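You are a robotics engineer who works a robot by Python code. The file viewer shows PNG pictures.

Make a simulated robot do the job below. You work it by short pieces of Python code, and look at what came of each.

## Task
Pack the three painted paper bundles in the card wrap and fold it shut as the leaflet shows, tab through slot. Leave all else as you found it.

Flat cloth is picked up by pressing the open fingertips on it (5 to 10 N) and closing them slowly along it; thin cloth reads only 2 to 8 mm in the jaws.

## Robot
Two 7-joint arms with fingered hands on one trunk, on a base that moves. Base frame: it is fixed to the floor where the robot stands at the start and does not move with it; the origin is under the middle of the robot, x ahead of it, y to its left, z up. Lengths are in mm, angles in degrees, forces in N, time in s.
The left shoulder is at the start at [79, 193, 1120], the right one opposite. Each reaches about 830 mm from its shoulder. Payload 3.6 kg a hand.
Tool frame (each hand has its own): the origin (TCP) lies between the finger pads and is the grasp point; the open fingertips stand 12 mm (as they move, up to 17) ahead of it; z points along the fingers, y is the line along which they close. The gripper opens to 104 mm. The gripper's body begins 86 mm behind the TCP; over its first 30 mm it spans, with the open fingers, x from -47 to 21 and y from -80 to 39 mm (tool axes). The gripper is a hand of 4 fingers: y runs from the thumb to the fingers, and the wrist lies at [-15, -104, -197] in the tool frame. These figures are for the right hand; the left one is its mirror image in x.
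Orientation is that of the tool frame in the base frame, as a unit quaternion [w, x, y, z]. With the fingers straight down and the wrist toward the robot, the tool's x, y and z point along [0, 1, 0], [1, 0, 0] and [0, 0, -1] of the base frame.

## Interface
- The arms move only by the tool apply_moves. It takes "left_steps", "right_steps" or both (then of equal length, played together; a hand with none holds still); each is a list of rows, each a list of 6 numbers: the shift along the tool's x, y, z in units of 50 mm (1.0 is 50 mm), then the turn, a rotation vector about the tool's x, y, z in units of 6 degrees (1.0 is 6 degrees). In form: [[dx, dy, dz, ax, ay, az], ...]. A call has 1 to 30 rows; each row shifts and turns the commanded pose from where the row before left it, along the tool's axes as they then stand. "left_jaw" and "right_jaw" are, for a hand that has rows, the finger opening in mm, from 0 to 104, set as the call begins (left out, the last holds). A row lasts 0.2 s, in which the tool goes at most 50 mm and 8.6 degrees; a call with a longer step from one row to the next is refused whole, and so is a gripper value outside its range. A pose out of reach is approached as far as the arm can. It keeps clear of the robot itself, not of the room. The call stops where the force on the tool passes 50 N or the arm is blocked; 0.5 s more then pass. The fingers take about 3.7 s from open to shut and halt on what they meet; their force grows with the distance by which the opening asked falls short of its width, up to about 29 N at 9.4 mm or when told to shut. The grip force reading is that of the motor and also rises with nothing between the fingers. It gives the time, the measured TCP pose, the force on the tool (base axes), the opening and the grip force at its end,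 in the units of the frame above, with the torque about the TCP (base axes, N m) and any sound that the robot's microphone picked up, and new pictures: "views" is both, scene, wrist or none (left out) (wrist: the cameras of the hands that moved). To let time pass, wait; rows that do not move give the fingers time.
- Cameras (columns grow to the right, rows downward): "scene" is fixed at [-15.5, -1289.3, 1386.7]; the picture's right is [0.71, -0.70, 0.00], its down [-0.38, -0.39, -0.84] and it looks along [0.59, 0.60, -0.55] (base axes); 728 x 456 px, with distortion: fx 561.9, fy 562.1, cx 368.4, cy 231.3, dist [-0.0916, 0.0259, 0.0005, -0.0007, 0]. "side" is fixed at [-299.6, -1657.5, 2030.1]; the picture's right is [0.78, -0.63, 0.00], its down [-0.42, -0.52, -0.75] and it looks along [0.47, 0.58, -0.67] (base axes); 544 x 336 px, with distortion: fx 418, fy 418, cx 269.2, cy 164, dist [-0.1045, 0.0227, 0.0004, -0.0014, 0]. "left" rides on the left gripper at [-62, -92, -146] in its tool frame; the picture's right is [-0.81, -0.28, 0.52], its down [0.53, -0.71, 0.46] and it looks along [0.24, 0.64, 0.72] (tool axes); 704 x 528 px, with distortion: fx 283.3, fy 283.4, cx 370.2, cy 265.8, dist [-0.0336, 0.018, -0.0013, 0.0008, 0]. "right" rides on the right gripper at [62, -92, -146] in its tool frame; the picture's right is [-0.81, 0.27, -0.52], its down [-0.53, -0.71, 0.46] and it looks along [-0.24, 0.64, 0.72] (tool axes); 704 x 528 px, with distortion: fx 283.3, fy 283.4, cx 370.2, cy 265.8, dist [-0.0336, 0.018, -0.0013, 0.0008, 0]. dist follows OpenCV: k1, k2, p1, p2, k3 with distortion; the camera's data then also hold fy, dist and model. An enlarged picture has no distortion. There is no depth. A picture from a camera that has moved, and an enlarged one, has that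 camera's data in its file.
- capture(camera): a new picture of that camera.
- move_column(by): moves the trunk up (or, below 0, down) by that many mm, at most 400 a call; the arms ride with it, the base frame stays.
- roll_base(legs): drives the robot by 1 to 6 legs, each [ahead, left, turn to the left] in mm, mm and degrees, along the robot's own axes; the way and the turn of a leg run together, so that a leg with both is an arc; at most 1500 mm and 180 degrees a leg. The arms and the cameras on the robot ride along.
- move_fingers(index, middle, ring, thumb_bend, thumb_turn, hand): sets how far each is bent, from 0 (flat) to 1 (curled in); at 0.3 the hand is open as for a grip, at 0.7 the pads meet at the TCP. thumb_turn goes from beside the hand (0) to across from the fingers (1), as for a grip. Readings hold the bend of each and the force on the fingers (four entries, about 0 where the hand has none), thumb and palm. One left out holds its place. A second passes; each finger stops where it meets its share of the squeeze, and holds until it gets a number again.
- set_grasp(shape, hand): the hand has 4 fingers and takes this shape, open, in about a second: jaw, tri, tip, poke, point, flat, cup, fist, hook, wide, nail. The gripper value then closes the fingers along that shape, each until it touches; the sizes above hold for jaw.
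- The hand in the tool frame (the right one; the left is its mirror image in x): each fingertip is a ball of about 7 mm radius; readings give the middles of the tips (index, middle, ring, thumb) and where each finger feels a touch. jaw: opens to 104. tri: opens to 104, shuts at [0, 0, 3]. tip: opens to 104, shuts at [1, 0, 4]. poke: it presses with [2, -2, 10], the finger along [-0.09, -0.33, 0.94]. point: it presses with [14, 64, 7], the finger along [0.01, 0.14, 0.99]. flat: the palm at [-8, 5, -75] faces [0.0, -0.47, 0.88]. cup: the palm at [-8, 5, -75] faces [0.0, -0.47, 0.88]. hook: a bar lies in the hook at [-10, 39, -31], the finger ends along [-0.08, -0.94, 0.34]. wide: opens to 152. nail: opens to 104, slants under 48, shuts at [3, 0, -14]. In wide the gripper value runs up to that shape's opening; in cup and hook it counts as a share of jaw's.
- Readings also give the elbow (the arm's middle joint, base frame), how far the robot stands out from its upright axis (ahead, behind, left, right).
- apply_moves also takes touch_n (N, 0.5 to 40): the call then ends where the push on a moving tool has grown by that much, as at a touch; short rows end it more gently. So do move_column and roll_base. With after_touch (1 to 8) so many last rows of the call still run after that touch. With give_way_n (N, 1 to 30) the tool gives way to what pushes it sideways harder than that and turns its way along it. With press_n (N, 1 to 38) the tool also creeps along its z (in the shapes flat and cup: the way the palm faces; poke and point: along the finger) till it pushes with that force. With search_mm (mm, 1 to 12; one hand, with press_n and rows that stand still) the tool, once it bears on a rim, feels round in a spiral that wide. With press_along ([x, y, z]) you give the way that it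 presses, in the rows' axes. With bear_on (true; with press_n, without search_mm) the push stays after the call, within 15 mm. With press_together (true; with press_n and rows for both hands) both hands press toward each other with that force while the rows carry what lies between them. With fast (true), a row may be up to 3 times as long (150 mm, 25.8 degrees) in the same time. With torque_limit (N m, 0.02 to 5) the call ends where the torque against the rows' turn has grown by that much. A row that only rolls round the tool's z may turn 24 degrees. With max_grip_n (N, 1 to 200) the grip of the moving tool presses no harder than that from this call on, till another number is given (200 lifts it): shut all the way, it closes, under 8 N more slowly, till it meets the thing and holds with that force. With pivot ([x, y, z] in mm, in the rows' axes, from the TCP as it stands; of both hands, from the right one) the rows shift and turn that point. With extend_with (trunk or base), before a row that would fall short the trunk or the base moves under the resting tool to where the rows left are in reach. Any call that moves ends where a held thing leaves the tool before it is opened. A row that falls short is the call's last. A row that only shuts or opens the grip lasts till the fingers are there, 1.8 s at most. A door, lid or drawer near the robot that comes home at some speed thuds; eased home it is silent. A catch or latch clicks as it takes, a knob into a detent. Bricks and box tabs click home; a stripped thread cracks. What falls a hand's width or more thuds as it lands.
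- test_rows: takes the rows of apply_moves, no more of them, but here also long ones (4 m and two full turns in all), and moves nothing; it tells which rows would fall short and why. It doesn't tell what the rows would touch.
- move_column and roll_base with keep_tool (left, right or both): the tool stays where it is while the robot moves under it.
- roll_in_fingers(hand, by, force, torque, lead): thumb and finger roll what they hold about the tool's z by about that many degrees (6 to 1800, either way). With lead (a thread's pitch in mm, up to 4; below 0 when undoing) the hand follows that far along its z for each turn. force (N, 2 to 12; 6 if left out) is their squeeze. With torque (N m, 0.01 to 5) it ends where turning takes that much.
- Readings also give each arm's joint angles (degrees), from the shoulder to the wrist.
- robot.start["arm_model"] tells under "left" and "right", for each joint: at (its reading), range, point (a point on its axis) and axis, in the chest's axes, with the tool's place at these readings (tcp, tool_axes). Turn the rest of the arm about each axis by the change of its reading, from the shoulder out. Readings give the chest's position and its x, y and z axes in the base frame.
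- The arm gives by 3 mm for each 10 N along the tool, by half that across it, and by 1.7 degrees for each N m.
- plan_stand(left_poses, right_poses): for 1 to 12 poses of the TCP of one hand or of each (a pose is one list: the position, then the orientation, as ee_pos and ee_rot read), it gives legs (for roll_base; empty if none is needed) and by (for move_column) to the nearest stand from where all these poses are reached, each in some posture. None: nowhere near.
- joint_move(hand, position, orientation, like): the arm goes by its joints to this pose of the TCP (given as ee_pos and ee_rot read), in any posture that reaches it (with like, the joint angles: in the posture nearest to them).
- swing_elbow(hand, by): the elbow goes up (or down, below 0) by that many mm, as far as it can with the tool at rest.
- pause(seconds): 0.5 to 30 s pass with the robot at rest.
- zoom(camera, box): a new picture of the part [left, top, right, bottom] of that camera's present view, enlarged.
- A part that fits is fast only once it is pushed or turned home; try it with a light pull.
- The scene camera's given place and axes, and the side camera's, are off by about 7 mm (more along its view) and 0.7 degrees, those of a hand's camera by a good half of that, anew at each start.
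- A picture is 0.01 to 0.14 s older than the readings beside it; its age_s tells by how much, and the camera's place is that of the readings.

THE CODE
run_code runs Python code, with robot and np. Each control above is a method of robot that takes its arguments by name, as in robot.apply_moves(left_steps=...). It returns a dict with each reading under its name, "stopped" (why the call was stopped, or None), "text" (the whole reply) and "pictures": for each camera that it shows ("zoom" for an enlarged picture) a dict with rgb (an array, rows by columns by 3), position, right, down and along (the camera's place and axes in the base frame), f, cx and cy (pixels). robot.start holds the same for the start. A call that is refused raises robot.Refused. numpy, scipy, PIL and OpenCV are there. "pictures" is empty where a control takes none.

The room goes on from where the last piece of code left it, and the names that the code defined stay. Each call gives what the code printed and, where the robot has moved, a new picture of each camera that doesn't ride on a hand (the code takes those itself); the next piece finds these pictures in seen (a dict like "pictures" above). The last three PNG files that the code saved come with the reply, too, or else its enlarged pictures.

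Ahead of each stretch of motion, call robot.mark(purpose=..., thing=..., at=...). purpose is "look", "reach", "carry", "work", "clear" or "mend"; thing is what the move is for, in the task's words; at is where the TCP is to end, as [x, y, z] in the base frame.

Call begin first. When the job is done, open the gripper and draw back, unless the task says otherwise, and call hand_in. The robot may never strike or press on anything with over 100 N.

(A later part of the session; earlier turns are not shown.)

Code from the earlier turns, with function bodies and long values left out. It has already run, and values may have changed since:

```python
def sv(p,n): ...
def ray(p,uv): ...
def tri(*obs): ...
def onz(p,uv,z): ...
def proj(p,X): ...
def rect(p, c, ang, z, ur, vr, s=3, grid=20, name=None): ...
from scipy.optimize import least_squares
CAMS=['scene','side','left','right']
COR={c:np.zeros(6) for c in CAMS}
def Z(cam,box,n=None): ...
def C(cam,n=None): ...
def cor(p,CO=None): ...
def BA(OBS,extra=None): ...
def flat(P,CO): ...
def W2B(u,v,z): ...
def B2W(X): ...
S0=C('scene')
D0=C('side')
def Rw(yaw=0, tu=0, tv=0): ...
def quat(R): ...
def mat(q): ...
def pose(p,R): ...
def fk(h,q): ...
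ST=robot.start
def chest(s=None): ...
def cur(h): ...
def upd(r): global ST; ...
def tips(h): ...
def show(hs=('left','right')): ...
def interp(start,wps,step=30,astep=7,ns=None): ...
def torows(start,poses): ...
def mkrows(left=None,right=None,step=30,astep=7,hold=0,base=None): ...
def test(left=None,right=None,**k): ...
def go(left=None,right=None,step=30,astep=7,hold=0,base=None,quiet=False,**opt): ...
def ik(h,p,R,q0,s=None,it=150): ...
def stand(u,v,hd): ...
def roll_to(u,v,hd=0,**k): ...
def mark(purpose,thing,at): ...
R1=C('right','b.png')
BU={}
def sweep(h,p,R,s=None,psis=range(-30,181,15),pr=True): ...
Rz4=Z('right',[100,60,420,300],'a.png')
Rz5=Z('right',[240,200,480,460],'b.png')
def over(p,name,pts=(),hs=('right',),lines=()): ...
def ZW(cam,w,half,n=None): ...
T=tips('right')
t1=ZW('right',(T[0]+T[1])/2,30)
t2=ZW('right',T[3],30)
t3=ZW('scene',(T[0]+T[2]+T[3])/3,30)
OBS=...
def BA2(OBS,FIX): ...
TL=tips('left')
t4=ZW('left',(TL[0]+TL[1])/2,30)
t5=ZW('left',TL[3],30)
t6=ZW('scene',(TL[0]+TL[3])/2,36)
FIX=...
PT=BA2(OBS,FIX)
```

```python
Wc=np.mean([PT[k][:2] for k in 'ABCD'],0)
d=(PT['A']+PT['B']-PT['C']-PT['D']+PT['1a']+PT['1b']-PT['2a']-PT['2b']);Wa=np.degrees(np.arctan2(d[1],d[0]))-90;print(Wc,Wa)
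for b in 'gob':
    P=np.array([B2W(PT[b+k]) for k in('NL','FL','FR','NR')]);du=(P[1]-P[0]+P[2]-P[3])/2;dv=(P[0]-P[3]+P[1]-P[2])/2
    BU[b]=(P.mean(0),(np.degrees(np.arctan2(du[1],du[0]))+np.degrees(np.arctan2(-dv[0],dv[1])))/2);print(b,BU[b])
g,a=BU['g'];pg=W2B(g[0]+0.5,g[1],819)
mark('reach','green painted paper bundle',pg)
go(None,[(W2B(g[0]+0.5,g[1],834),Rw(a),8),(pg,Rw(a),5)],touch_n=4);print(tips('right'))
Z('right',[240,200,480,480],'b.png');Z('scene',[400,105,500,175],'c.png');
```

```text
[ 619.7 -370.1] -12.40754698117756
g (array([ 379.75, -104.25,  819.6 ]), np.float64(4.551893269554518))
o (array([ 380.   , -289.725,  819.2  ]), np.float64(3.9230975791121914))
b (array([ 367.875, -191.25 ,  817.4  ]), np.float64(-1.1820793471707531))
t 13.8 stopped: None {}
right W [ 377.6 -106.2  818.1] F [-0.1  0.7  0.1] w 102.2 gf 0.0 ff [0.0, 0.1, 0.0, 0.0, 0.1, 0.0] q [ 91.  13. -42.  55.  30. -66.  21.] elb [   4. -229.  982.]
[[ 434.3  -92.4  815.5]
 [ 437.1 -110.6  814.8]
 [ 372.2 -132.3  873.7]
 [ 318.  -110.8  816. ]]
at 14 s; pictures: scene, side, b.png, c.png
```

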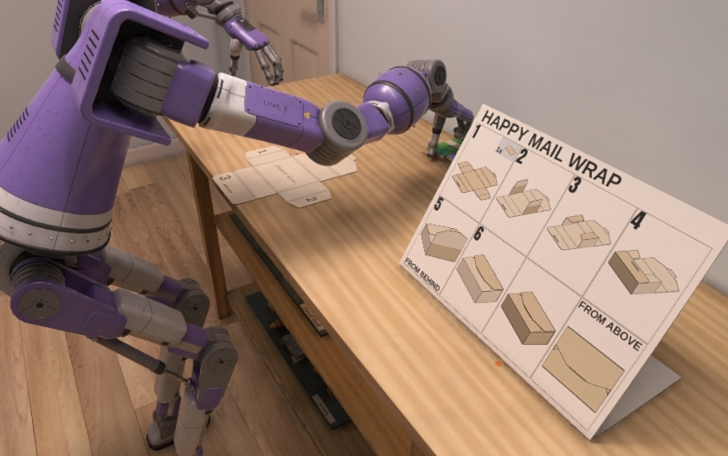

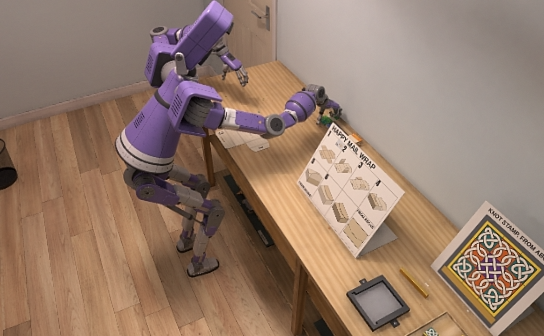

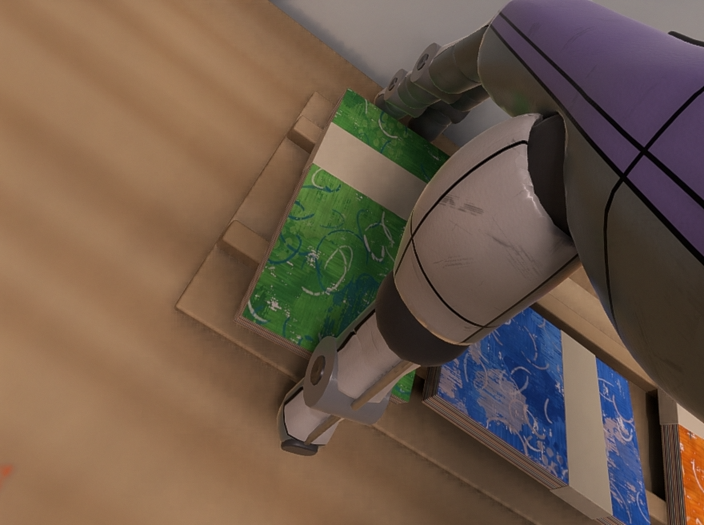

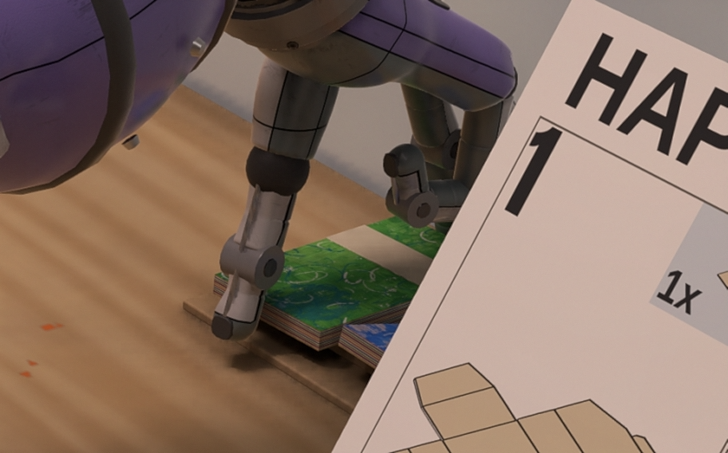

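```python
go(None,[(W2B(g[0]+0.3,g[1]-0.3,818.8),Rw(a),5)],hold=4,right_jaw=80,max_grip_n=8);print(tips('right'))
print(ST['text'])
```

```text
t 15.3 stopped: None {}
right W [ 380.1 -102.3  819.4] F [ 0.6  0.5 -0.9] w 88.3 gf 7.9 ff [5.1, 4.0, 0.0, 0.0, 9.1, 0.0] q [ 92.  12. -42.  53.  30. -65.  20.] elb [   6. -225.  987.]
[[ 431.   -88.8  815.7]
 [ 432.5 -106.5  815.8]
 [ 374.6 -128.2  881.2]
 [ 326.1 -107.   816.9]]
time_s: 15.3
left_ee_pos: [695.3, -155.6, 948.4]
left_ee_rot: [0.002, 0.981, 0.194, 0.001]
left_contact_force: [-0.1, -1.1, -1.1]
left_mean force: [0.11, -0.21, 0.03]
left_ft_torque: [0.04, 0.01, 0.03]
left_grip_width: 103.8
left_grasp_force: 0.0
left_shape: jaw
left_bend: [0.3, 0.3, 0.3, 0.3, 0.97]
left_finger forces: [0.0, 0.0, 0.0, 0.1, 0.0, 0.0]
left_fingertips: [[-5.9, 57.7, 3.0], [11.6, 58.8, 4.0], [28.2, 59.6, 0.2], [0.0, -58.9, 2.7]]
left_joint angles: [98.2, 86.6, -59.9, 136.2, 98.0, -58.5, -6.7]
left_elbow: [508.7, 187.4, 1112.8]
right_ee_pos: [968.9, -551.7, 819.4]
right_ee_rot: [0.0, 0.753, 0.659, -0.001]
right_contact_force: [0.7, 0.4, -0.9]
right_mean force: [0.24, -0.14, -0.06]
right_ft_torque: [0.02, 0.0, -0.02]
right_grip_width: 88.3
right_grasp_force: 7.9
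right_shape: tri
right_bend: [0.36, 0.35, 0.99, 0.36, 0.98]
right_finger forces: [5.1, 4.0, 0.0, 0.0, 9.1, 0.0]
right_fingertips: [[9.2, 51.9, 3.6], [-8.5, 51.9, 3.5], [-25.4, -7.7, -61.8], [-0.1, -54.2, 2.6]]
right_touch: [[9.2, 47.8, 2.2], [-9.3, 47.1, 3.8], -, [-0.2, -48.1, -0.7]]
right_joint angles: [92.2, 12.5, -41.8, 53.2, 29.8, -65.3, 20.3]
right_elbow: [577.1, -591.4, 986.8]
right joints allow a turn about the tool's z of: [50.0, -40.0]
trunk travel left (down, up): [-352.0, 184.0]
robot x, y, heading: [280.1, -275.3, -12.2]
stands out: [809.0, 273.0, 570.0, 317.0]
chest position: [339.2, -290.2, 1130.8]
chest axes: [[0.8325, -0.1828, -0.523], [0.2145, 0.9767, 0.0], [0.5108, -0.1122, 0.8523]]
at 15 s; pictures: scene, side
```

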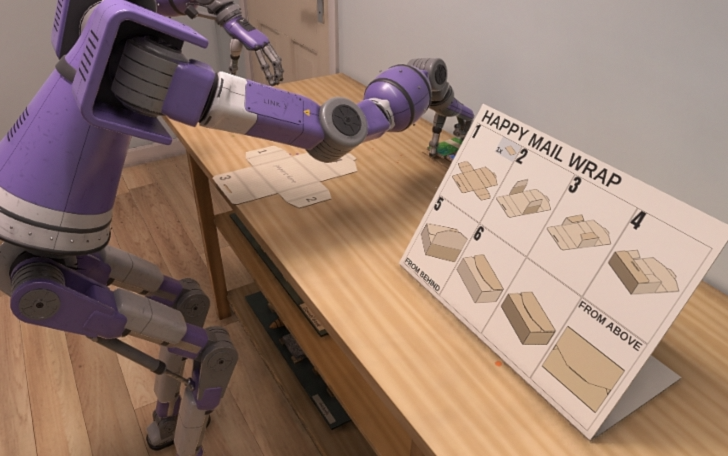

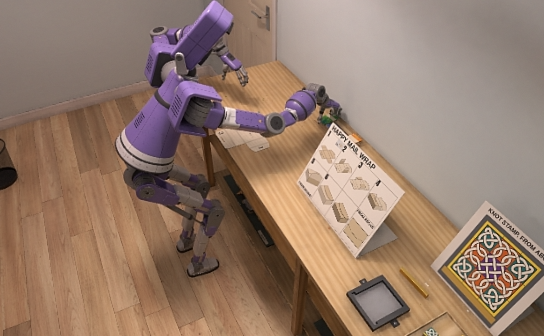

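```python
p,R=cur('right')
w=[(p+[-2,0,25],R,13),(W2B(300,-90,875),Rw(20),35),(W2B(40,-10,865),Rw(82),35),(W2B(0,0,828),Rw(90),18)]
test(None,w+[(W2B(0,0,812),Rw(90))])
mark('carry','green painted paper bundle',W2B(0,0,812))
go(None,w,hold=2);print(tips('right'),ST['right_mean force'])
Rz6=Z('right',[150,200,560,528],'a.png');L2=C('left','b.png');Sz4=Z('scene',[200,115,370,225],'c.png');
```

```text
19 rows: every row is in reach
right fingertips at the last pose, as now bent (base frame): [[623.0, -317.0, 810.0], [640.0, -321.0, 810.0], [643.0, -382.0, 876.0], [608.0, -423.0, 811.0]]
t 19.4 stopped: None {}
right W [2.000e-01 1.500e+00 8.294e+02] F [ 0.3 -0.8 -0.5] w 88.2 gf 7.9 ff [5.1, 3.8, 0.0, 0.1, 9.0, 0.1] q [ 66.  36. -47. 129.  70. -82. -20.] elb [-105. -341.  910.]
[[-9.000e+00  5.340e+01  8.258e+02]
 [ 8.700e+00  5.340e+01  8.259e+02]
 [ 2.500e+01 -2.400e+00  8.950e+02]
 [ 3.000e-01 -5.270e+01  8.268e+02]] [0.27, -0.19, -0.64]
at 19 s; pictures: scene, side, a.png, b.png, c.png
```

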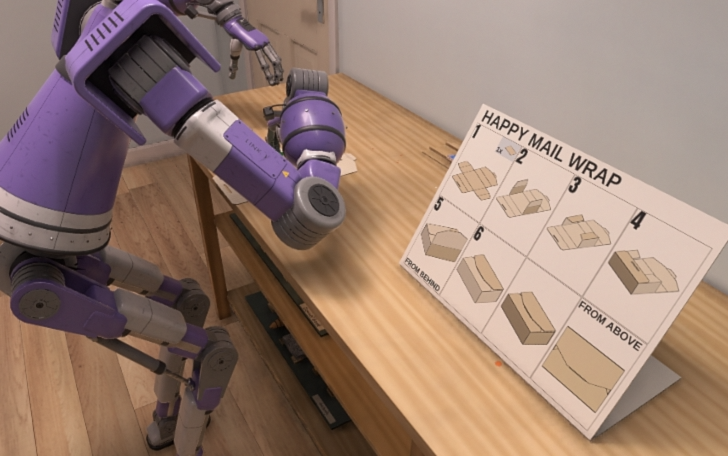

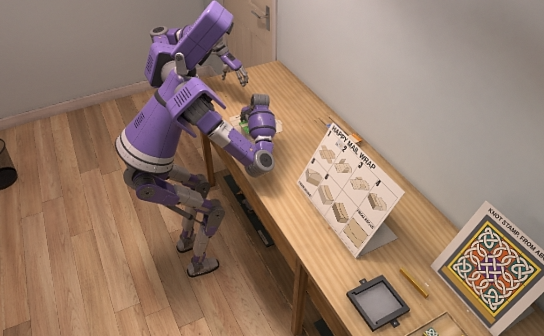

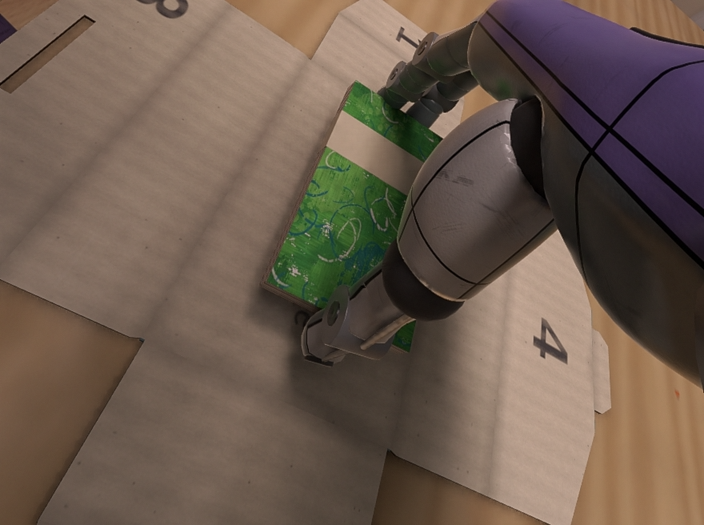

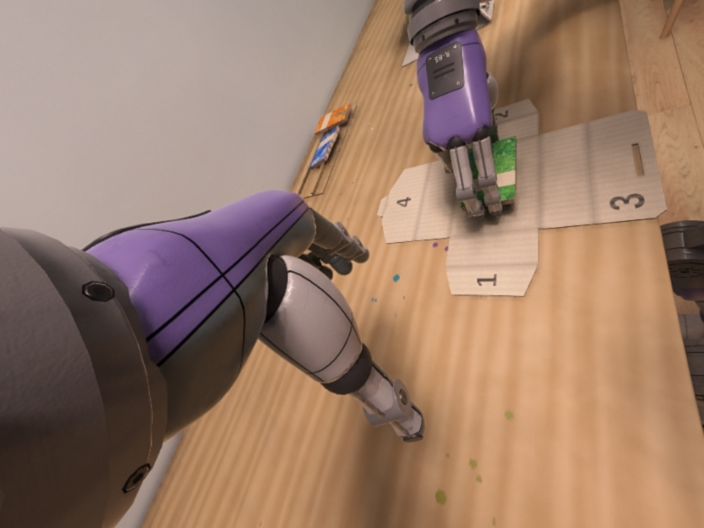

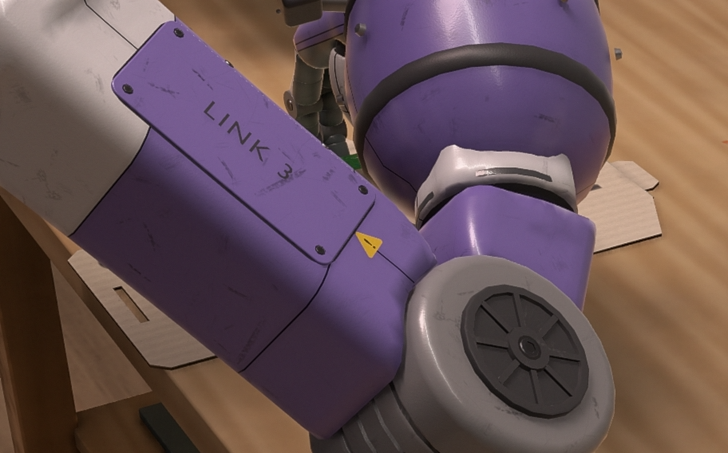

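```python
np.set_printoptions(suppress=True,linewidth=160)
go(None,[(W2B(0,0.5,817),Rw(90),6),(W2B(0,0.5,810),Rw(90),2.5)],touch_n=2);print(tips('right'),ST.get('right_touch'))
Z('left',[420,120,560,240],'a.png');
```

```text
t 21.3 stopped: stopped in row 6 (right hand): the force on the tool changed by as much as was asked; the commanded pose now lies on the row's line, as far along as the tool got {}
right W [ -0.7   1.1 813.5] F [-0.1  0.7  0.5] w 89.1 gf 8.4 ff [5.2, 4.5, 0.0, 0.0, 8.7, 0.1] q [ 64.  36. -48. 128.  68. -80. -22.] elb [-115. -343.  909.]
[[ -9.9  53.  810. ]
 [  9.5  53.4 809. ]
 [ 24.1  -3.  879. ]
 [ -0.8 -53.1 810.8]] [[9.1, 47.2, 1.9], [-9.5, 49.1, 6.2], None, [0.8, -47.3, -0.6]]
at 21 s; pictures: scene, side, a.png
```

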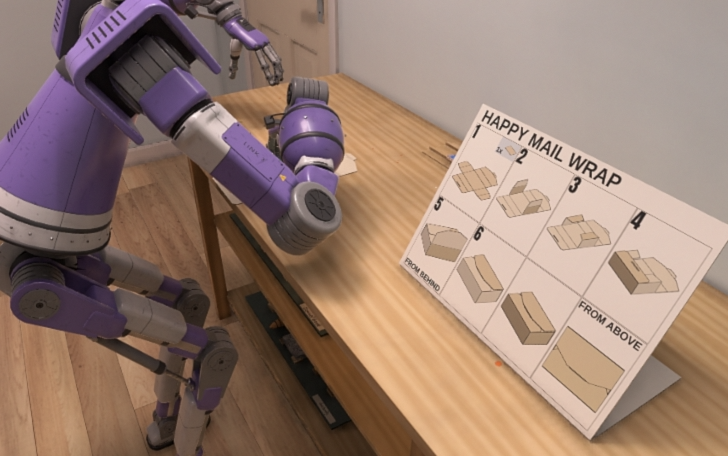

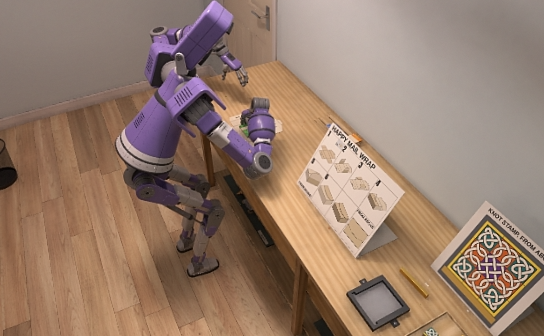

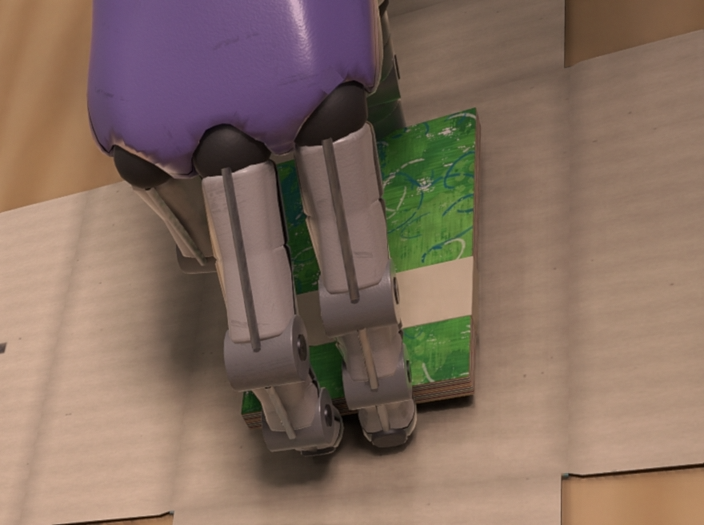

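```python
p,R=cur('right')
mark('clear','green painted paper bundle',p+[0,0,45])
go(None,[(p+[0,0,0.8],R,.2),(p+[0,0,45],R,15)],right_jaw=104)
for n,a_,b_,c_ in [('leaf TL',(483,104),(333,121),(466,40)),('leaf BL',(401,263),(298,182),(289,293))]:
    X,e=tri((cor(S0),a_),(cor(D0),b_),(cor(R1),c_));print(n,e,B2W(X))
o,a=BU['o'];sweep('right',W2B(o[0],o[1],819),Rw(a),psis=range(-15,61,15))
Lz5=Z('left',[370,90,680,310],'a.png');Lz6=Z('left',[285,95,375,205],'b.png')
```

```text
t 24.7 stopped: None {}
right W [ -0.8  -2.2 859.9] F [-0.   0.1  0.4] w 95.6 gf 0.1 ff [0.1, 0.0, 0.0, 0.0, 0.0, 0.0] q [ 70.  35. -45. 131.  73. -85. -16.] elb [ -94. -340.  920.]
leaf TL [2.1, 3.9, 2.4] [ 181.1 -405.1 1065.1]
leaf BL [1.1, 4.6, 3.5] [  33.3 -407.   804.1]
d 577
-15 [   4. -220.  983.] [[91, 7, 21, 45, 0, -68, -25]]
0 [  -2. -242.  980.] [[89, 12, 7, 45, 12, -68, -19], [89, 14, 2, 44, -164, 67, 163]]
15 [  -7. -264.  983.] [[89, 17, -6, 45, 23, -66, -13], [89, 17, -6, 45, -157, 66, 167]]
30 [ -10. -285.  991.] [[91, 23, -21, 45, 34, -63, -7], [90, 22, -19, 44, -147, 64, 172]]
45 [ -12. -303. 1005.] [[93, 28, -36, 45, 46, -59, -2]]
60 [ -12. -317. 1022.] [[98, 31, -52, 45, 57, -55, 2]]
at 26 s; pictures: scene, side, a.png, b.png
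```

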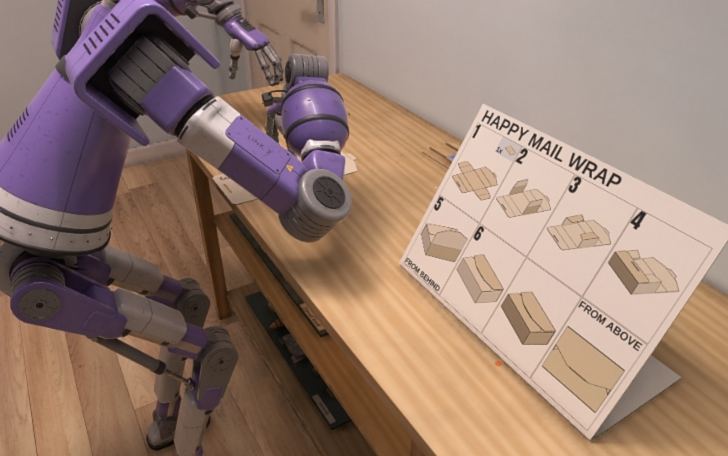

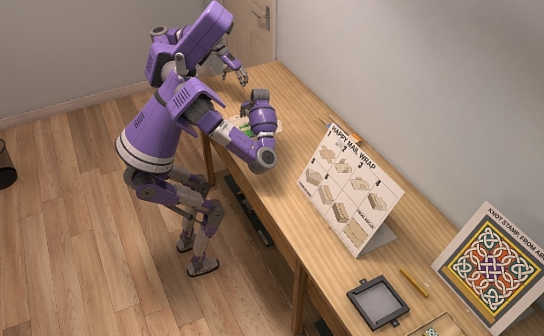

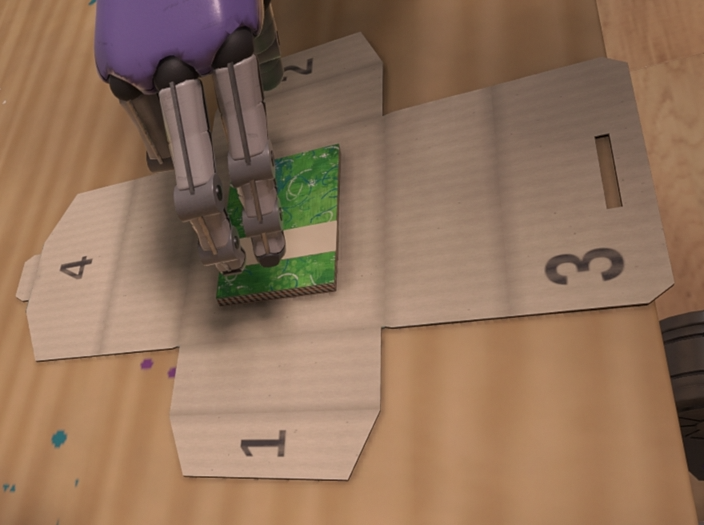

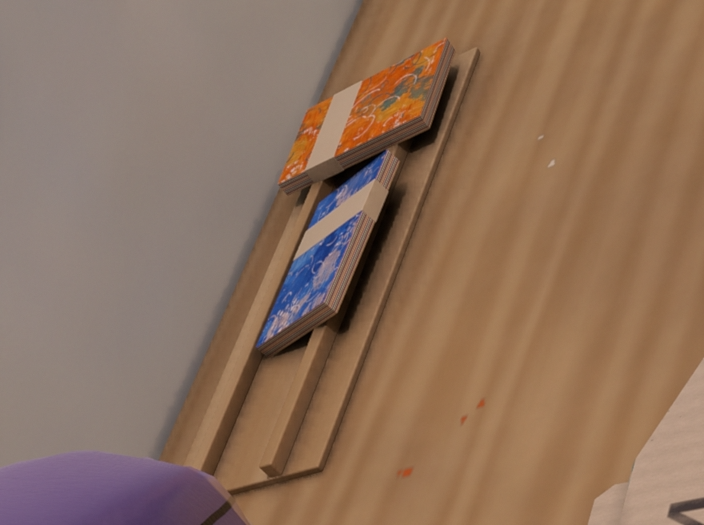

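```python
po=W2B(o[0]+0.8,o[1],819)
w=[(W2B(260,-130,880),Rw(22),35),(W2B(365,-270,865),Rw(a),32),(po+[0,0,20],Rw(a),14)]
test(None,w+[(po,Rw(a))],astep=8)
mark('reach','orange painted paper bundle',po)
go(None,w,astep=8,right_jaw=104,max_grip_n=200,hold=1);print(tips('right'))
Rz7=Z('right',[240,200,480,480],'a.png');over(Rz7,'a.png',[B2W(PT[k]) for k in PT])
```

```text
19 rows: every row is in reach
right fingertips at the last pose, as now bent (base frame): [[988.0, -735.0, 815.0], [986.0, -752.0, 814.0], [919.0, -759.0, 874.0], [870.0, -726.0, 817.0]]
t 32.2 stopped: None {}
right W [ 381.1 -289.3  838.5] F [-1.3 -0.2 -0.6] w 95.6 gf 0.2 ff [0.0, 0.1, 0.1, 0.0, 0.0, 0.0] q [ 94.  27. -32.  47.  43. -63.  -2.] elb [ -13. -305. 1006.]
[[ 438.9 -276.3  836.2]
 [ 441.4 -292.9  835.1]
 [ 375.8 -314.   894.2]
 [ 321.1 -293.   837.7]]
at 32 s; pictures: scene, side, a.png
```

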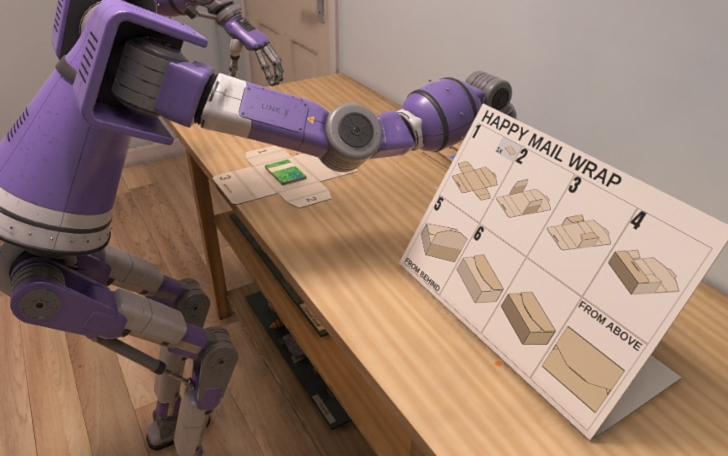

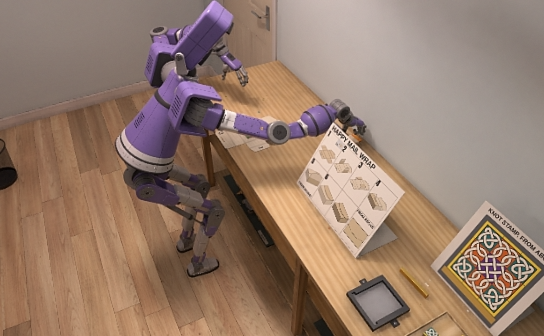

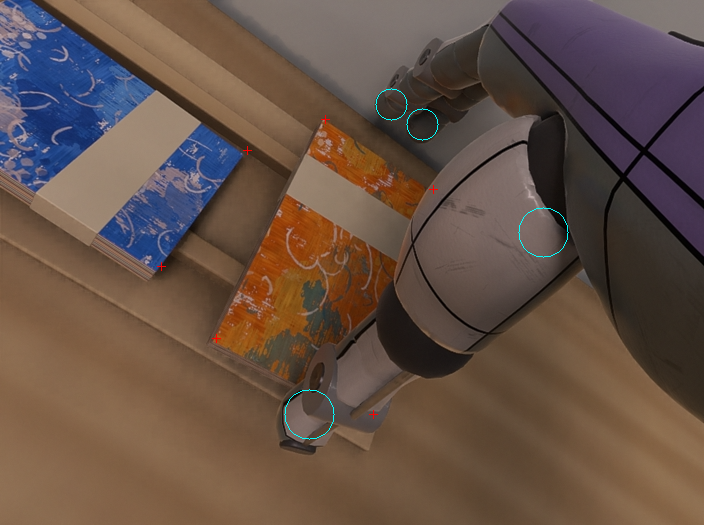

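```python
po=W2B(o[0]-0.3,o[1]+0.5,819)
r=go(None,[(po,Rw(a),5)],touch_n=4);print(tips('right'))
if not r['stopped']:
    p,R=cur('right');go(None,[(p,R)],hold=3,right_jaw=76,max_grip_n=8);print(tips('right'),ST.get('right_touch'))
Z('right',[240,200,480,480],'a.png');
```

```text
t 35.6 stopped: None {}
right W [ 379.3 -288.7  818.1] F [ 0.4 -0.1  0.3] w 95.6 gf 0.0 ff [0.0, 0.0, 0.0, 0.0, 0.0, 0.1] q [ 92.  26. -32.  45.  43. -61.  -3.] elb [ -10. -298. 1002.]
[[ 437.2 -276.   815.4]
 [ 439.6 -292.5  814.1]
 [ 374.5 -313.7  873.7]
 [ 319.3 -292.3  817.9]]
t 37.4 stopped: None {}
right W [ 379.1 -288.9  818.3] F [-0.4 -0.7  0.6] w 91.1 gf 7.3 ff [5.6, 3.0, 0.0, 0.1, 8.6, 0.1] q [ 92.  26. -32.  45.  43. -61.  -3.] elb [ -10. -298. 1002.]
[[ 431.7 -275.9  814.1]
 [ 432.3 -294.4  814.4]
 [ 375.1 -314.   881.7]
 [ 326.9 -292.5  816. ]] [[9.3, 47.5, 1.2], [-8.6, 47.7, 4.4], None, [0.1, -47.8, -0.6]]
at 37 s; pictures: scene, side, a.png
```

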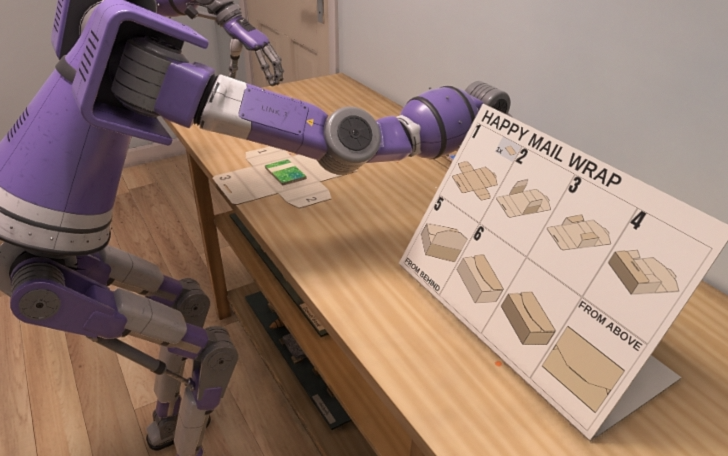

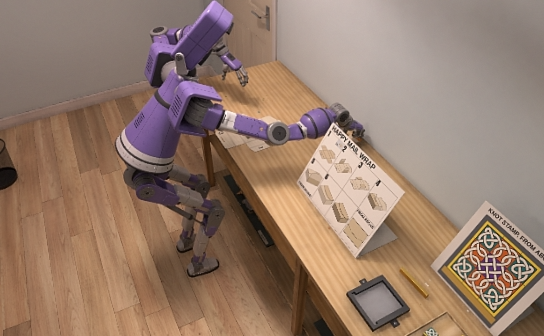

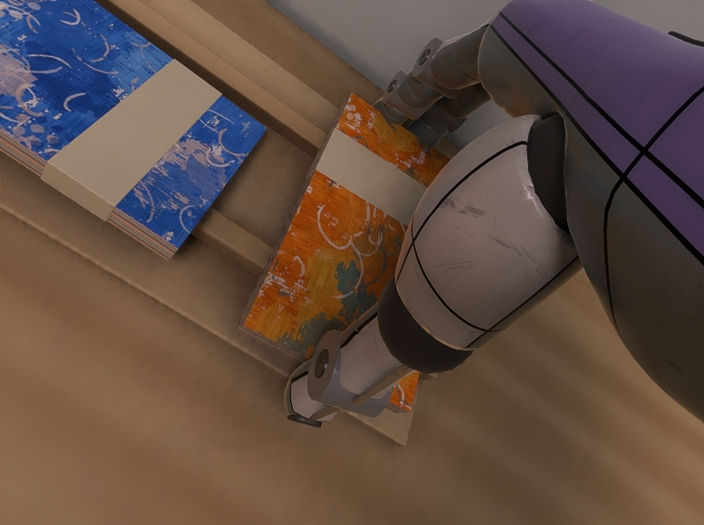

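```python
Lz7=Z('left',[370,90,680,310]);rect(cor(Lz7),Wc,Wa,809.4,(-80,80),(-100,100),s=4,name='a.png')
p,R=cur('right')
w=[(p+[-2,0,28],R,14),(W2B(345,-235,870),Rw(a+2),32),(W2B(255,-120,880),Rw(24),35),(W2B(35,-10,870),Rw(83),35),(W2B(0,0,834),Rw(90),18)]
test(None,w,astep=8)
mark('carry','orange painted paper bundle',W2B(0,0,816))
go(None,w,astep=8,hold=1);print(tips('right'))
Z('left',[420,120,560,240],'b.png');Z('right',[200,200,480,480],'c.png');
```

```text
22 rows: every row is in reach
right fingertips at the last pose, as now bent (base frame): [[623.0, -317.0, 829.0], [641.0, -320.0, 829.0], [643.0, -382.0, 897.0], [609.0, -422.0, 830.0]]
t 42.5 stopped: None {}
right W [  0.7  -0.7 831.7] F [ 0.8 -0.7  0.1] w 91.5 gf 8.0 ff [5.5, 2.3, 0.0, 0.0, 7.7, 0.1] q [ 66.  36. -46. 129.  70. -83. -20.] elb [-106. -340.  911.]
[[ -6.7  52.9 827.4]
 [  9.8  52.  828.6]
 [ 26.2  -5.8 897.6]
 [  0.7 -53.  828.7]]
at 43 s; pictures: scene, side, a.png, b.png, c.png
```

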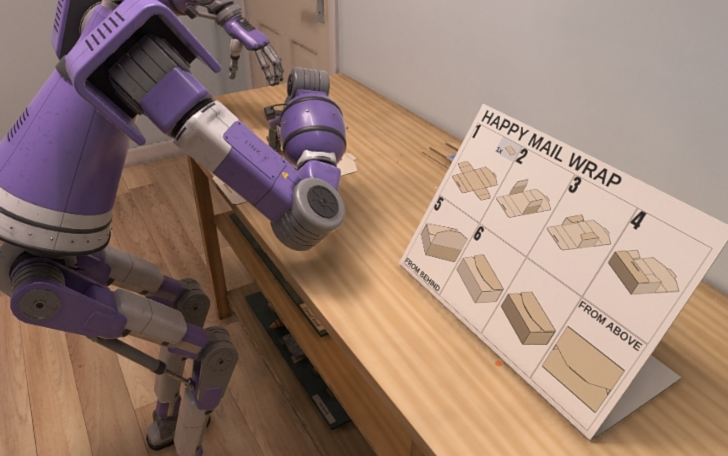

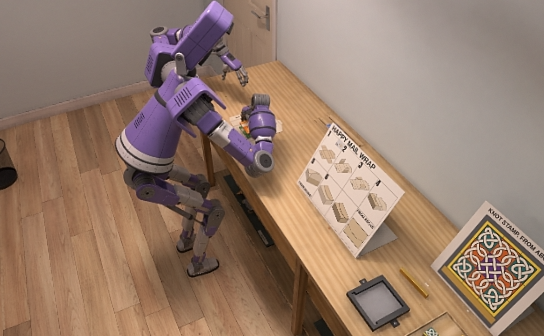

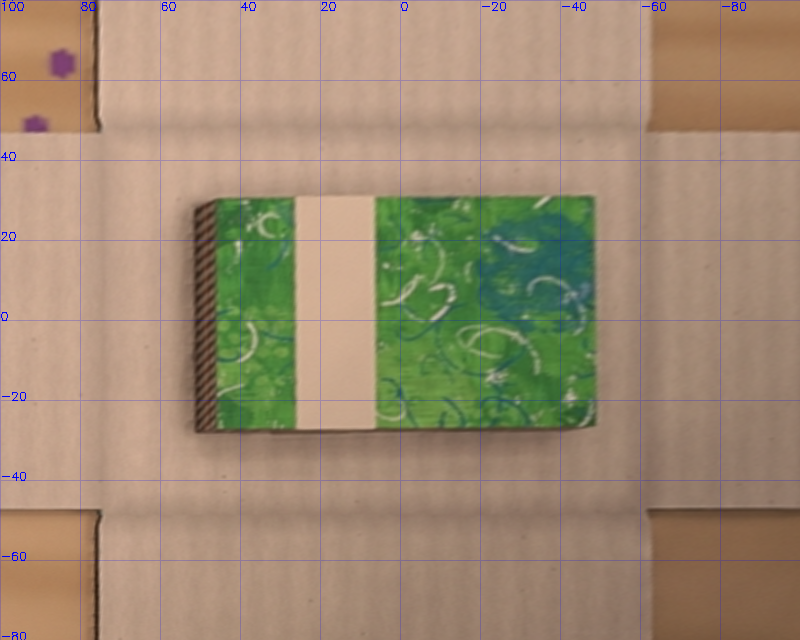

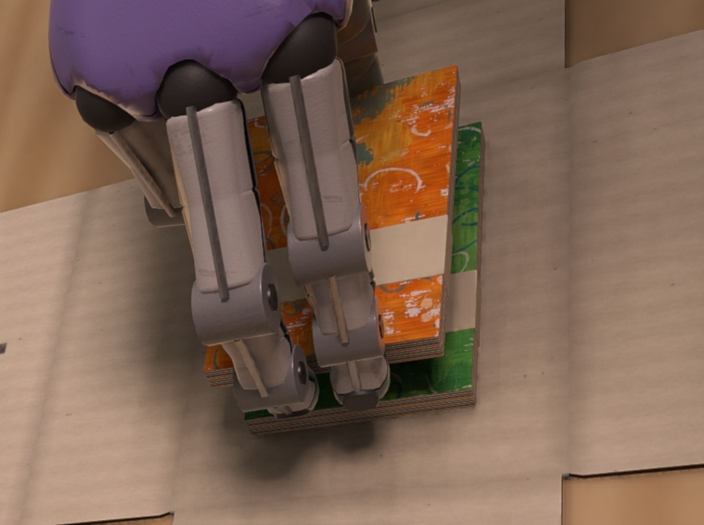

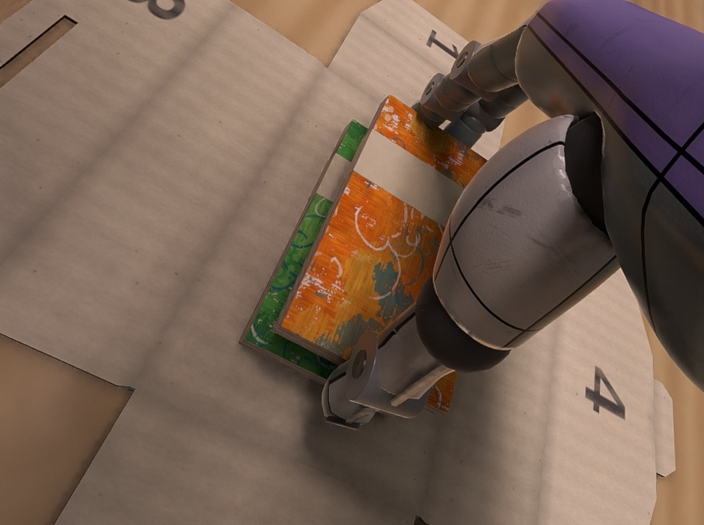

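```python
r=go(None,[(W2B(1.5,-1.2,820),Rw(90),6),(W2B(1.5,-1.2,814),Rw(90),2)],touch_n=2)
p,R=cur('right')
if p[2]<819:
    mark('clear','orange painted paper bundle',p+[0,0,45])
    go(None,[(p+[0,0,0.6],R,.2),(p+[0,0,20],R,10),(p+[10,-5,50],R,18)],right_jaw=104,max_grip_n=200)
Z('left',[420,120,560,240],'b.png');
b,ab=BU['b']
for lean in (10,15,20,25,30):
    print(lean);test(None,[(W2B(b[0]-20,b[1],860),Rw(90+ab,lean)),(W2B(b[0],b[1],817),Rw(90+ab,lean))])
    sweep('right',W2B(b[0],b[1],817),Rw(90+ab,lean),psis=(0,30,60))
```

```text
t 44.3 stopped: stopped in row 5 (right hand): the force on the tool changed by as much as was asked; the commanded pose now lies on the row's line, as far along as the tool got {}
right W [  2.4  -1.9 816.1] F [-0.9  0.1  0.9] w 91.0 gf 8.0 ff [5.5, 2.4, 0.0, 0.0, 7.9, 0.0] q [ 64.  36. -47. 128.  68. -81. -21.] elb [-111. -340.  909.]
t 47.5 stopped: None {}
right W [ 13.4  -3.  867.9] F [ 0.8 -0.   0.1] w 101.7 gf 0.1 ff [0.0, 0.0, 0.1, 0.0, 0.1, 0.1] q [ 72.  34. -44. 129.  74. -87. -17.] elb [ -85. -336.  928.]
10
15 rows: right hand would fall short: row 13, 14, 15 (row 13: the arm is stretched; short by 15.0 mm and 0.0 degrees; the last pose is in reach with the trunk moved by -150.0 mm; with extend_with the robot looks for a place from which the rows are in reach)
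right fingertips at the last pose, as now bent (base frame): [[943.0, -576.0, 812.0], [961.0, -580.0, 814.0], [951.0, -646.0, 875.0], [924.0, -694.0, 814.0]]
too far 640.8564003461045
15
15 rows: right hand would fall short: row 14, 15 (row 14: the arm is stretched; short by 15.0 mm and 0.0 degrees; the last pose is in reach with the trunk moved by -100.0 mm; with extend_with the robot looks for a place from which the rows are in reach)
right fingertips at the last pose, as now bent (base frame): [[944.0, -576.0, 810.0], [961.0, -581.0, 814.0], [945.0, -645.0, 876.0], [924.0, -694.0, 813.0]]
too far 624.8162351891181
20
15 rows: right hand would fall short: row 15 (row 15: the arm is stretched; short by 9.0 mm and 0.0 degrees; the last pose is in reach with the trunk moved by -50.0 mm; with extend_with the robot looks for a place from which the rows are in reach)
right fingertips at the last pose, as now bent (base frame): [[944.0, -577.0, 810.0], [961.0, -581.0, 816.0], [940.0, -644.0, 877.0], [924.0, -694.0, 813.0]]
too far 609.3918182297299
25
15 rows: every row is in reach
right fingertips at the last pose, as now bent (base frame): [[944.0, -577.0, 809.0], [961.0, -581.0, 816.0], [935.0, -643.0, 877.0], [924.0, -694.0, 813.0]]
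d 595
0 [  13. -235. 1009.] [[95, 11, 5, 30, 42, -81, -111], [95, 11, 5, 30, -138, 81, 69]]
30 [   9. -260. 1016.] [[97, 18, -24, 30, 70, -74, -107], [97, 18, -24, 30, -110, 74, 73]]
60 [   9. -278. 1033.] [[102, 24, -55, 30, 99, -66, -106], [102, 24, -55, 30, -81, 66, 74]]
30
15 rows: every row is in reach
right fingertips at the last pose, as now bent (base frame): [[945.0, -577.0, 809.0], [961.0, -581.0, 818.0], [929.0, -642.0, 877.0], [925.0, -694.0, 813.0]]
d 581
0 [  -2. -234.  975.] [[89, 10, 7, 42, 43, -81, -111], [89, 10, 7, 42, -137, 81, 69]]
30 [  -8. -274.  986.] [[90, 21, -22, 42, 70, -72, -105], [90, 21, -22, 42, -110, 72, 75]]
60 [  -8. -303. 1014.] [[97, 29, -53, 42, 97, -61, -103], [97, 29, -53, 42, -83, 61, 76]]
at 48 s; pictures: scene, side, b.png
```

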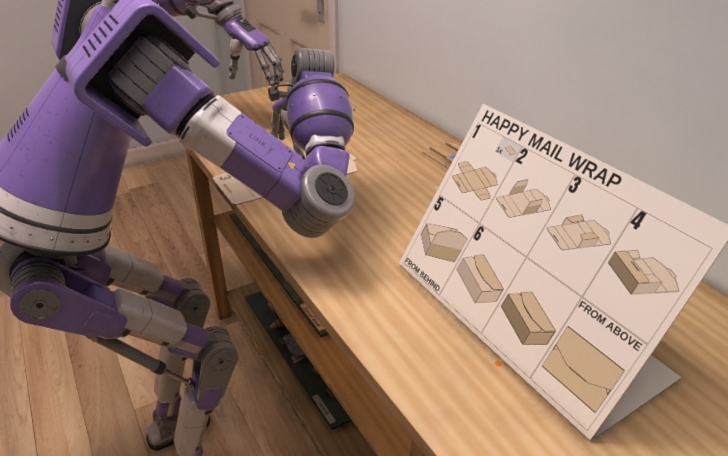

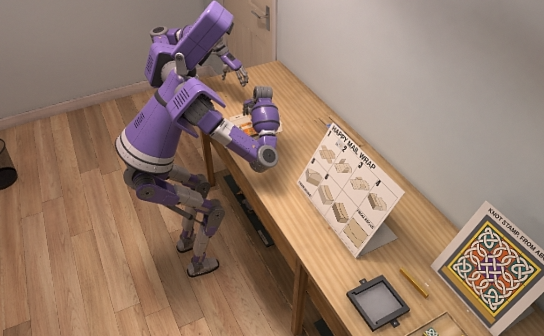

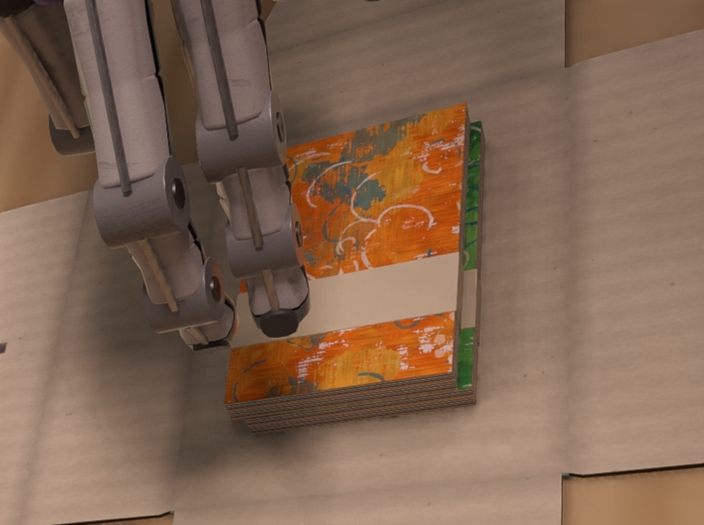

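```python
Rb=Rw(90+ab,28);cb=W2B(367.1,-190.3,814.0)
mark('reach','blue painted paper bundle',cb)
upd(robot.set_grasp(shape='tip',hand='right'));print(ST['right_fingertips'],ST['right_bend'])
ft=np.array(ST['right_fingertips']);mid=(ft[0]+ft[3])/2+[0,0,0.5];pb=cb-Rb@mid
w=[(W2B(320,-178,868),Rb,35),(pb+[-6,1,24],Rb,18)]
test(None,w+[(pb,Rb)])
go(None,w,right_jaw=104,hold=1);print(tips('right'))
Rz8=Z('right',[240,200,480,480]);over(Rz8,'a.png',[B2W(PT[k]) for k in PT if k[0]=='b']);Z('left',[285,95,385,205],'b.png');
```

```text
[[1.8, 57.7, 2.1], [-9.9, -4.0, -44.7], [-25.8, -7.1, -55.9], [-0.3, -60.2, 1.1]] [0.3, 0.92, 0.95, 0.3, 0.97]
15 rows: every row is in reach
right fingertips at the last pose, as now bent (base frame): [[951.0, -577.0, 814.0], [923.0, -635.0, 859.0], [931.0, -640.0, 876.0], [924.0, -692.0, 813.0]]
t 51.8 stopped: None {}
right W [ 361.2 -188.6  839. ] F [ 0.5  0.4 -0.1] w 103.6 gf 0.0 ff [0.0, 0.0, 0.1, 0.0, 0.1, 0.1] q [ 93.  26. -34.  46.  80. -71. -98.] elb [  -7. -295.  998.]
[[ 361.4 -130.9  837.1]
 [ 347.9 -193.   884.6]
 [ 357.8 -196.5  900.4]
 [ 361.  -248.8  837.3]]
at 52 s; pictures: scene, side, a.png, b.png
```

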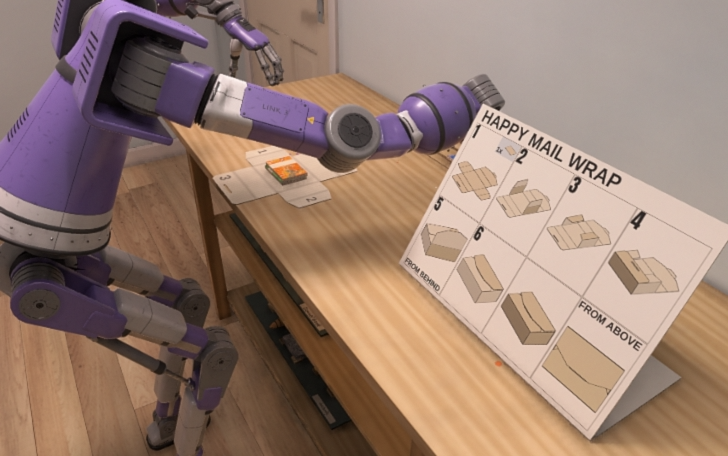

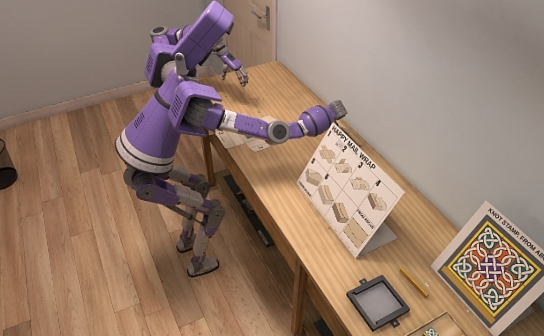

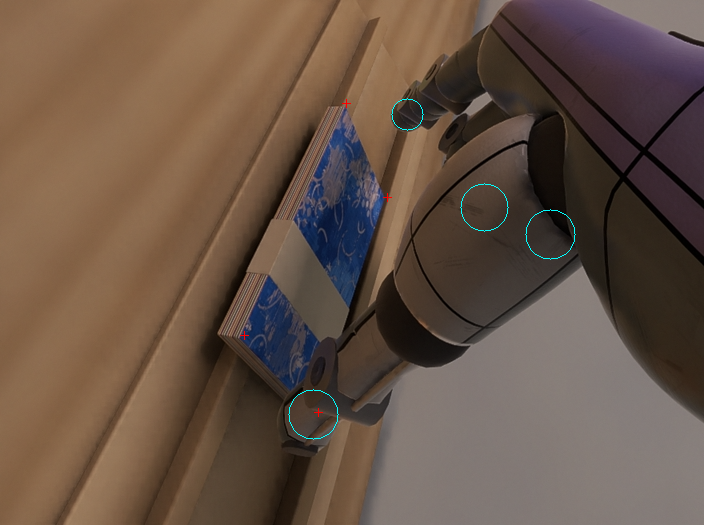

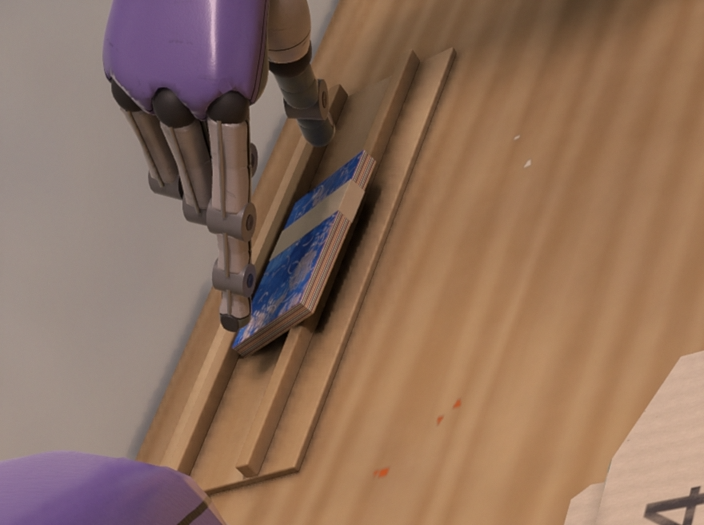

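```python
cb=W2B(366.8,-191.3,814.0);pb=cb-Rb@mid
r=go(None,[(pb,Rb,5)],touch_n=4);print(tips('right'))
Rz8=Z('right',[240,200,480,480]);over(Rz8,'a.png',[B2W(PT[k]) for k in PT if k[0]=='b']);Z('left',[290,115,360,185],'b.png');
```

```text
t 53.3 stopped: None {}
right W [ 365.4 -190.8  817.6] F [ 0.9 -0.3  0.5] w 103.6 gf 0.1 ff [0.1, 0.1, 0.1, 0.0, 0.0, 0.0] q [  93.   23.  -34.   40.   80.  -69. -103.] elb [  -4. -284. 1000.]
[[ 365.7 -133.1  815.3]
 [ 351.9 -194.9  863.2]
 [ 361.8 -198.3  879. ]
 [ 365.3 -251.   816.4]]
at 53 s; pictures: scene, side, a.png, b.png
```

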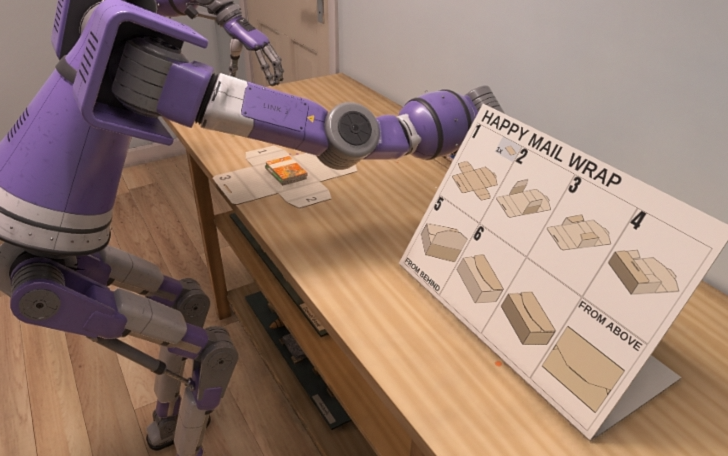

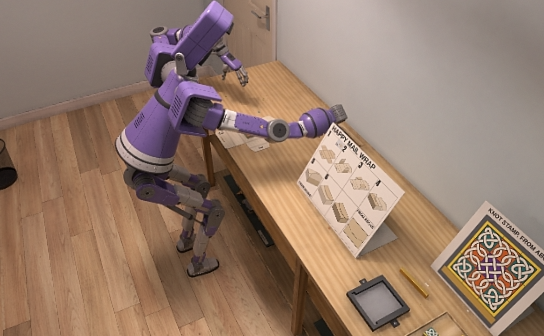

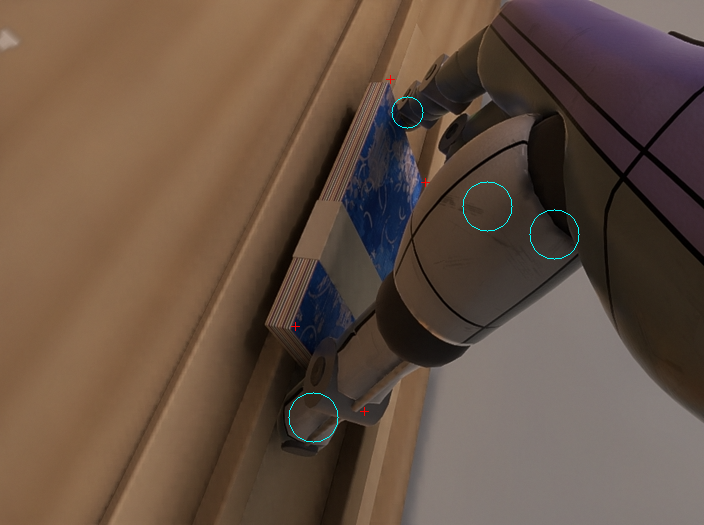

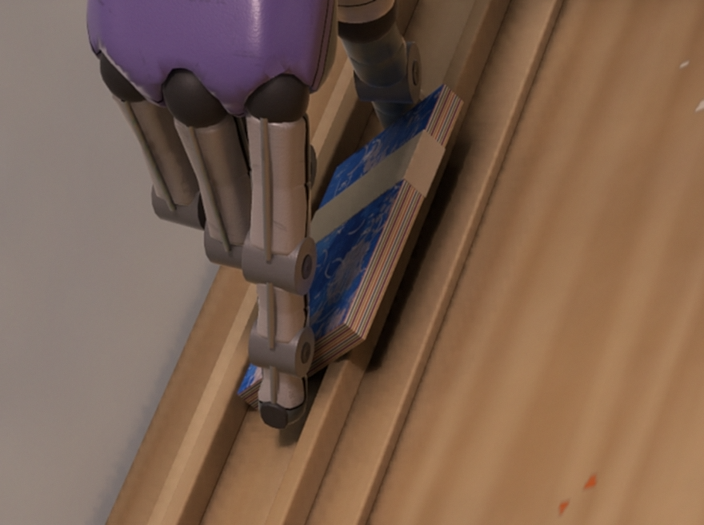

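```python
def dW(u=0,v=0,z=0): return W2B(u,v,z)-W2B(0,0,0)
p,R=cur('right');go(None,[(p+dW(1,0,-1),R)],hold=4,right_jaw=76,max_grip_n=10);print(tips('right'),ST.get('right_touch'))
if ST['right_finger forces'][0]>5:
    mark('carry','blue painted paper bundle',W2B(2,-1,824))
    p,R=cur('right');go(None,[(p+dW(-1,0,10),R,5),(p+dW(-25,15,40),Rw(90,36),14)]);print(tips('right'),ST.get('right_touch'))
Z('right',[240,200,480,480],'a.png');Z('left',[270,90,380,190],'b.png');
```

```text
t 54.8 stopped: None {}
right W [ 367.3 -190.   816.5] F [-0.1 -0.1  3.3] w 92.5 gf 10.1 ff [10.9, 0.1, 0.0, 0.1, 10.6, 0.0] q [  94.   23.  -34.   39.   80.  -69. -104.] elb [  -2. -280. 1000.]
[[ 370.6 -136.3  812.8]
 [ 348.5 -194.1  869.3]
 [ 359.3 -197.8  884.1]
 [ 368.4 -243.6  813.8]] [[0.6, 46.4, -1.9], None, None, [0.5, -48.1, -2.3]]
t 56.5 stopped: None {}
right W [ 341.8 -174.3  856.4] F [-0.6  0.2 -0.3] w 92.2 gf 9.7 ff [10.0, 0.0, 0.0, 0.1, 9.9, 0.0] q [ 83.  32. -32.  68.  77. -66. -91.] elb [ -42. -326.  968.]
[[ 345.  -120.6  852.9]
 [ 314.9 -175.9  909.8]
 [ 323.7 -179.6  925.3]
 [ 344.  -227.9  854.2]] [[2.1, 46.7, -1.8], None, None, [0.6, -48.1, -3.8]]
at 56 s; pictures: scene, side, a.png, b.png
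```

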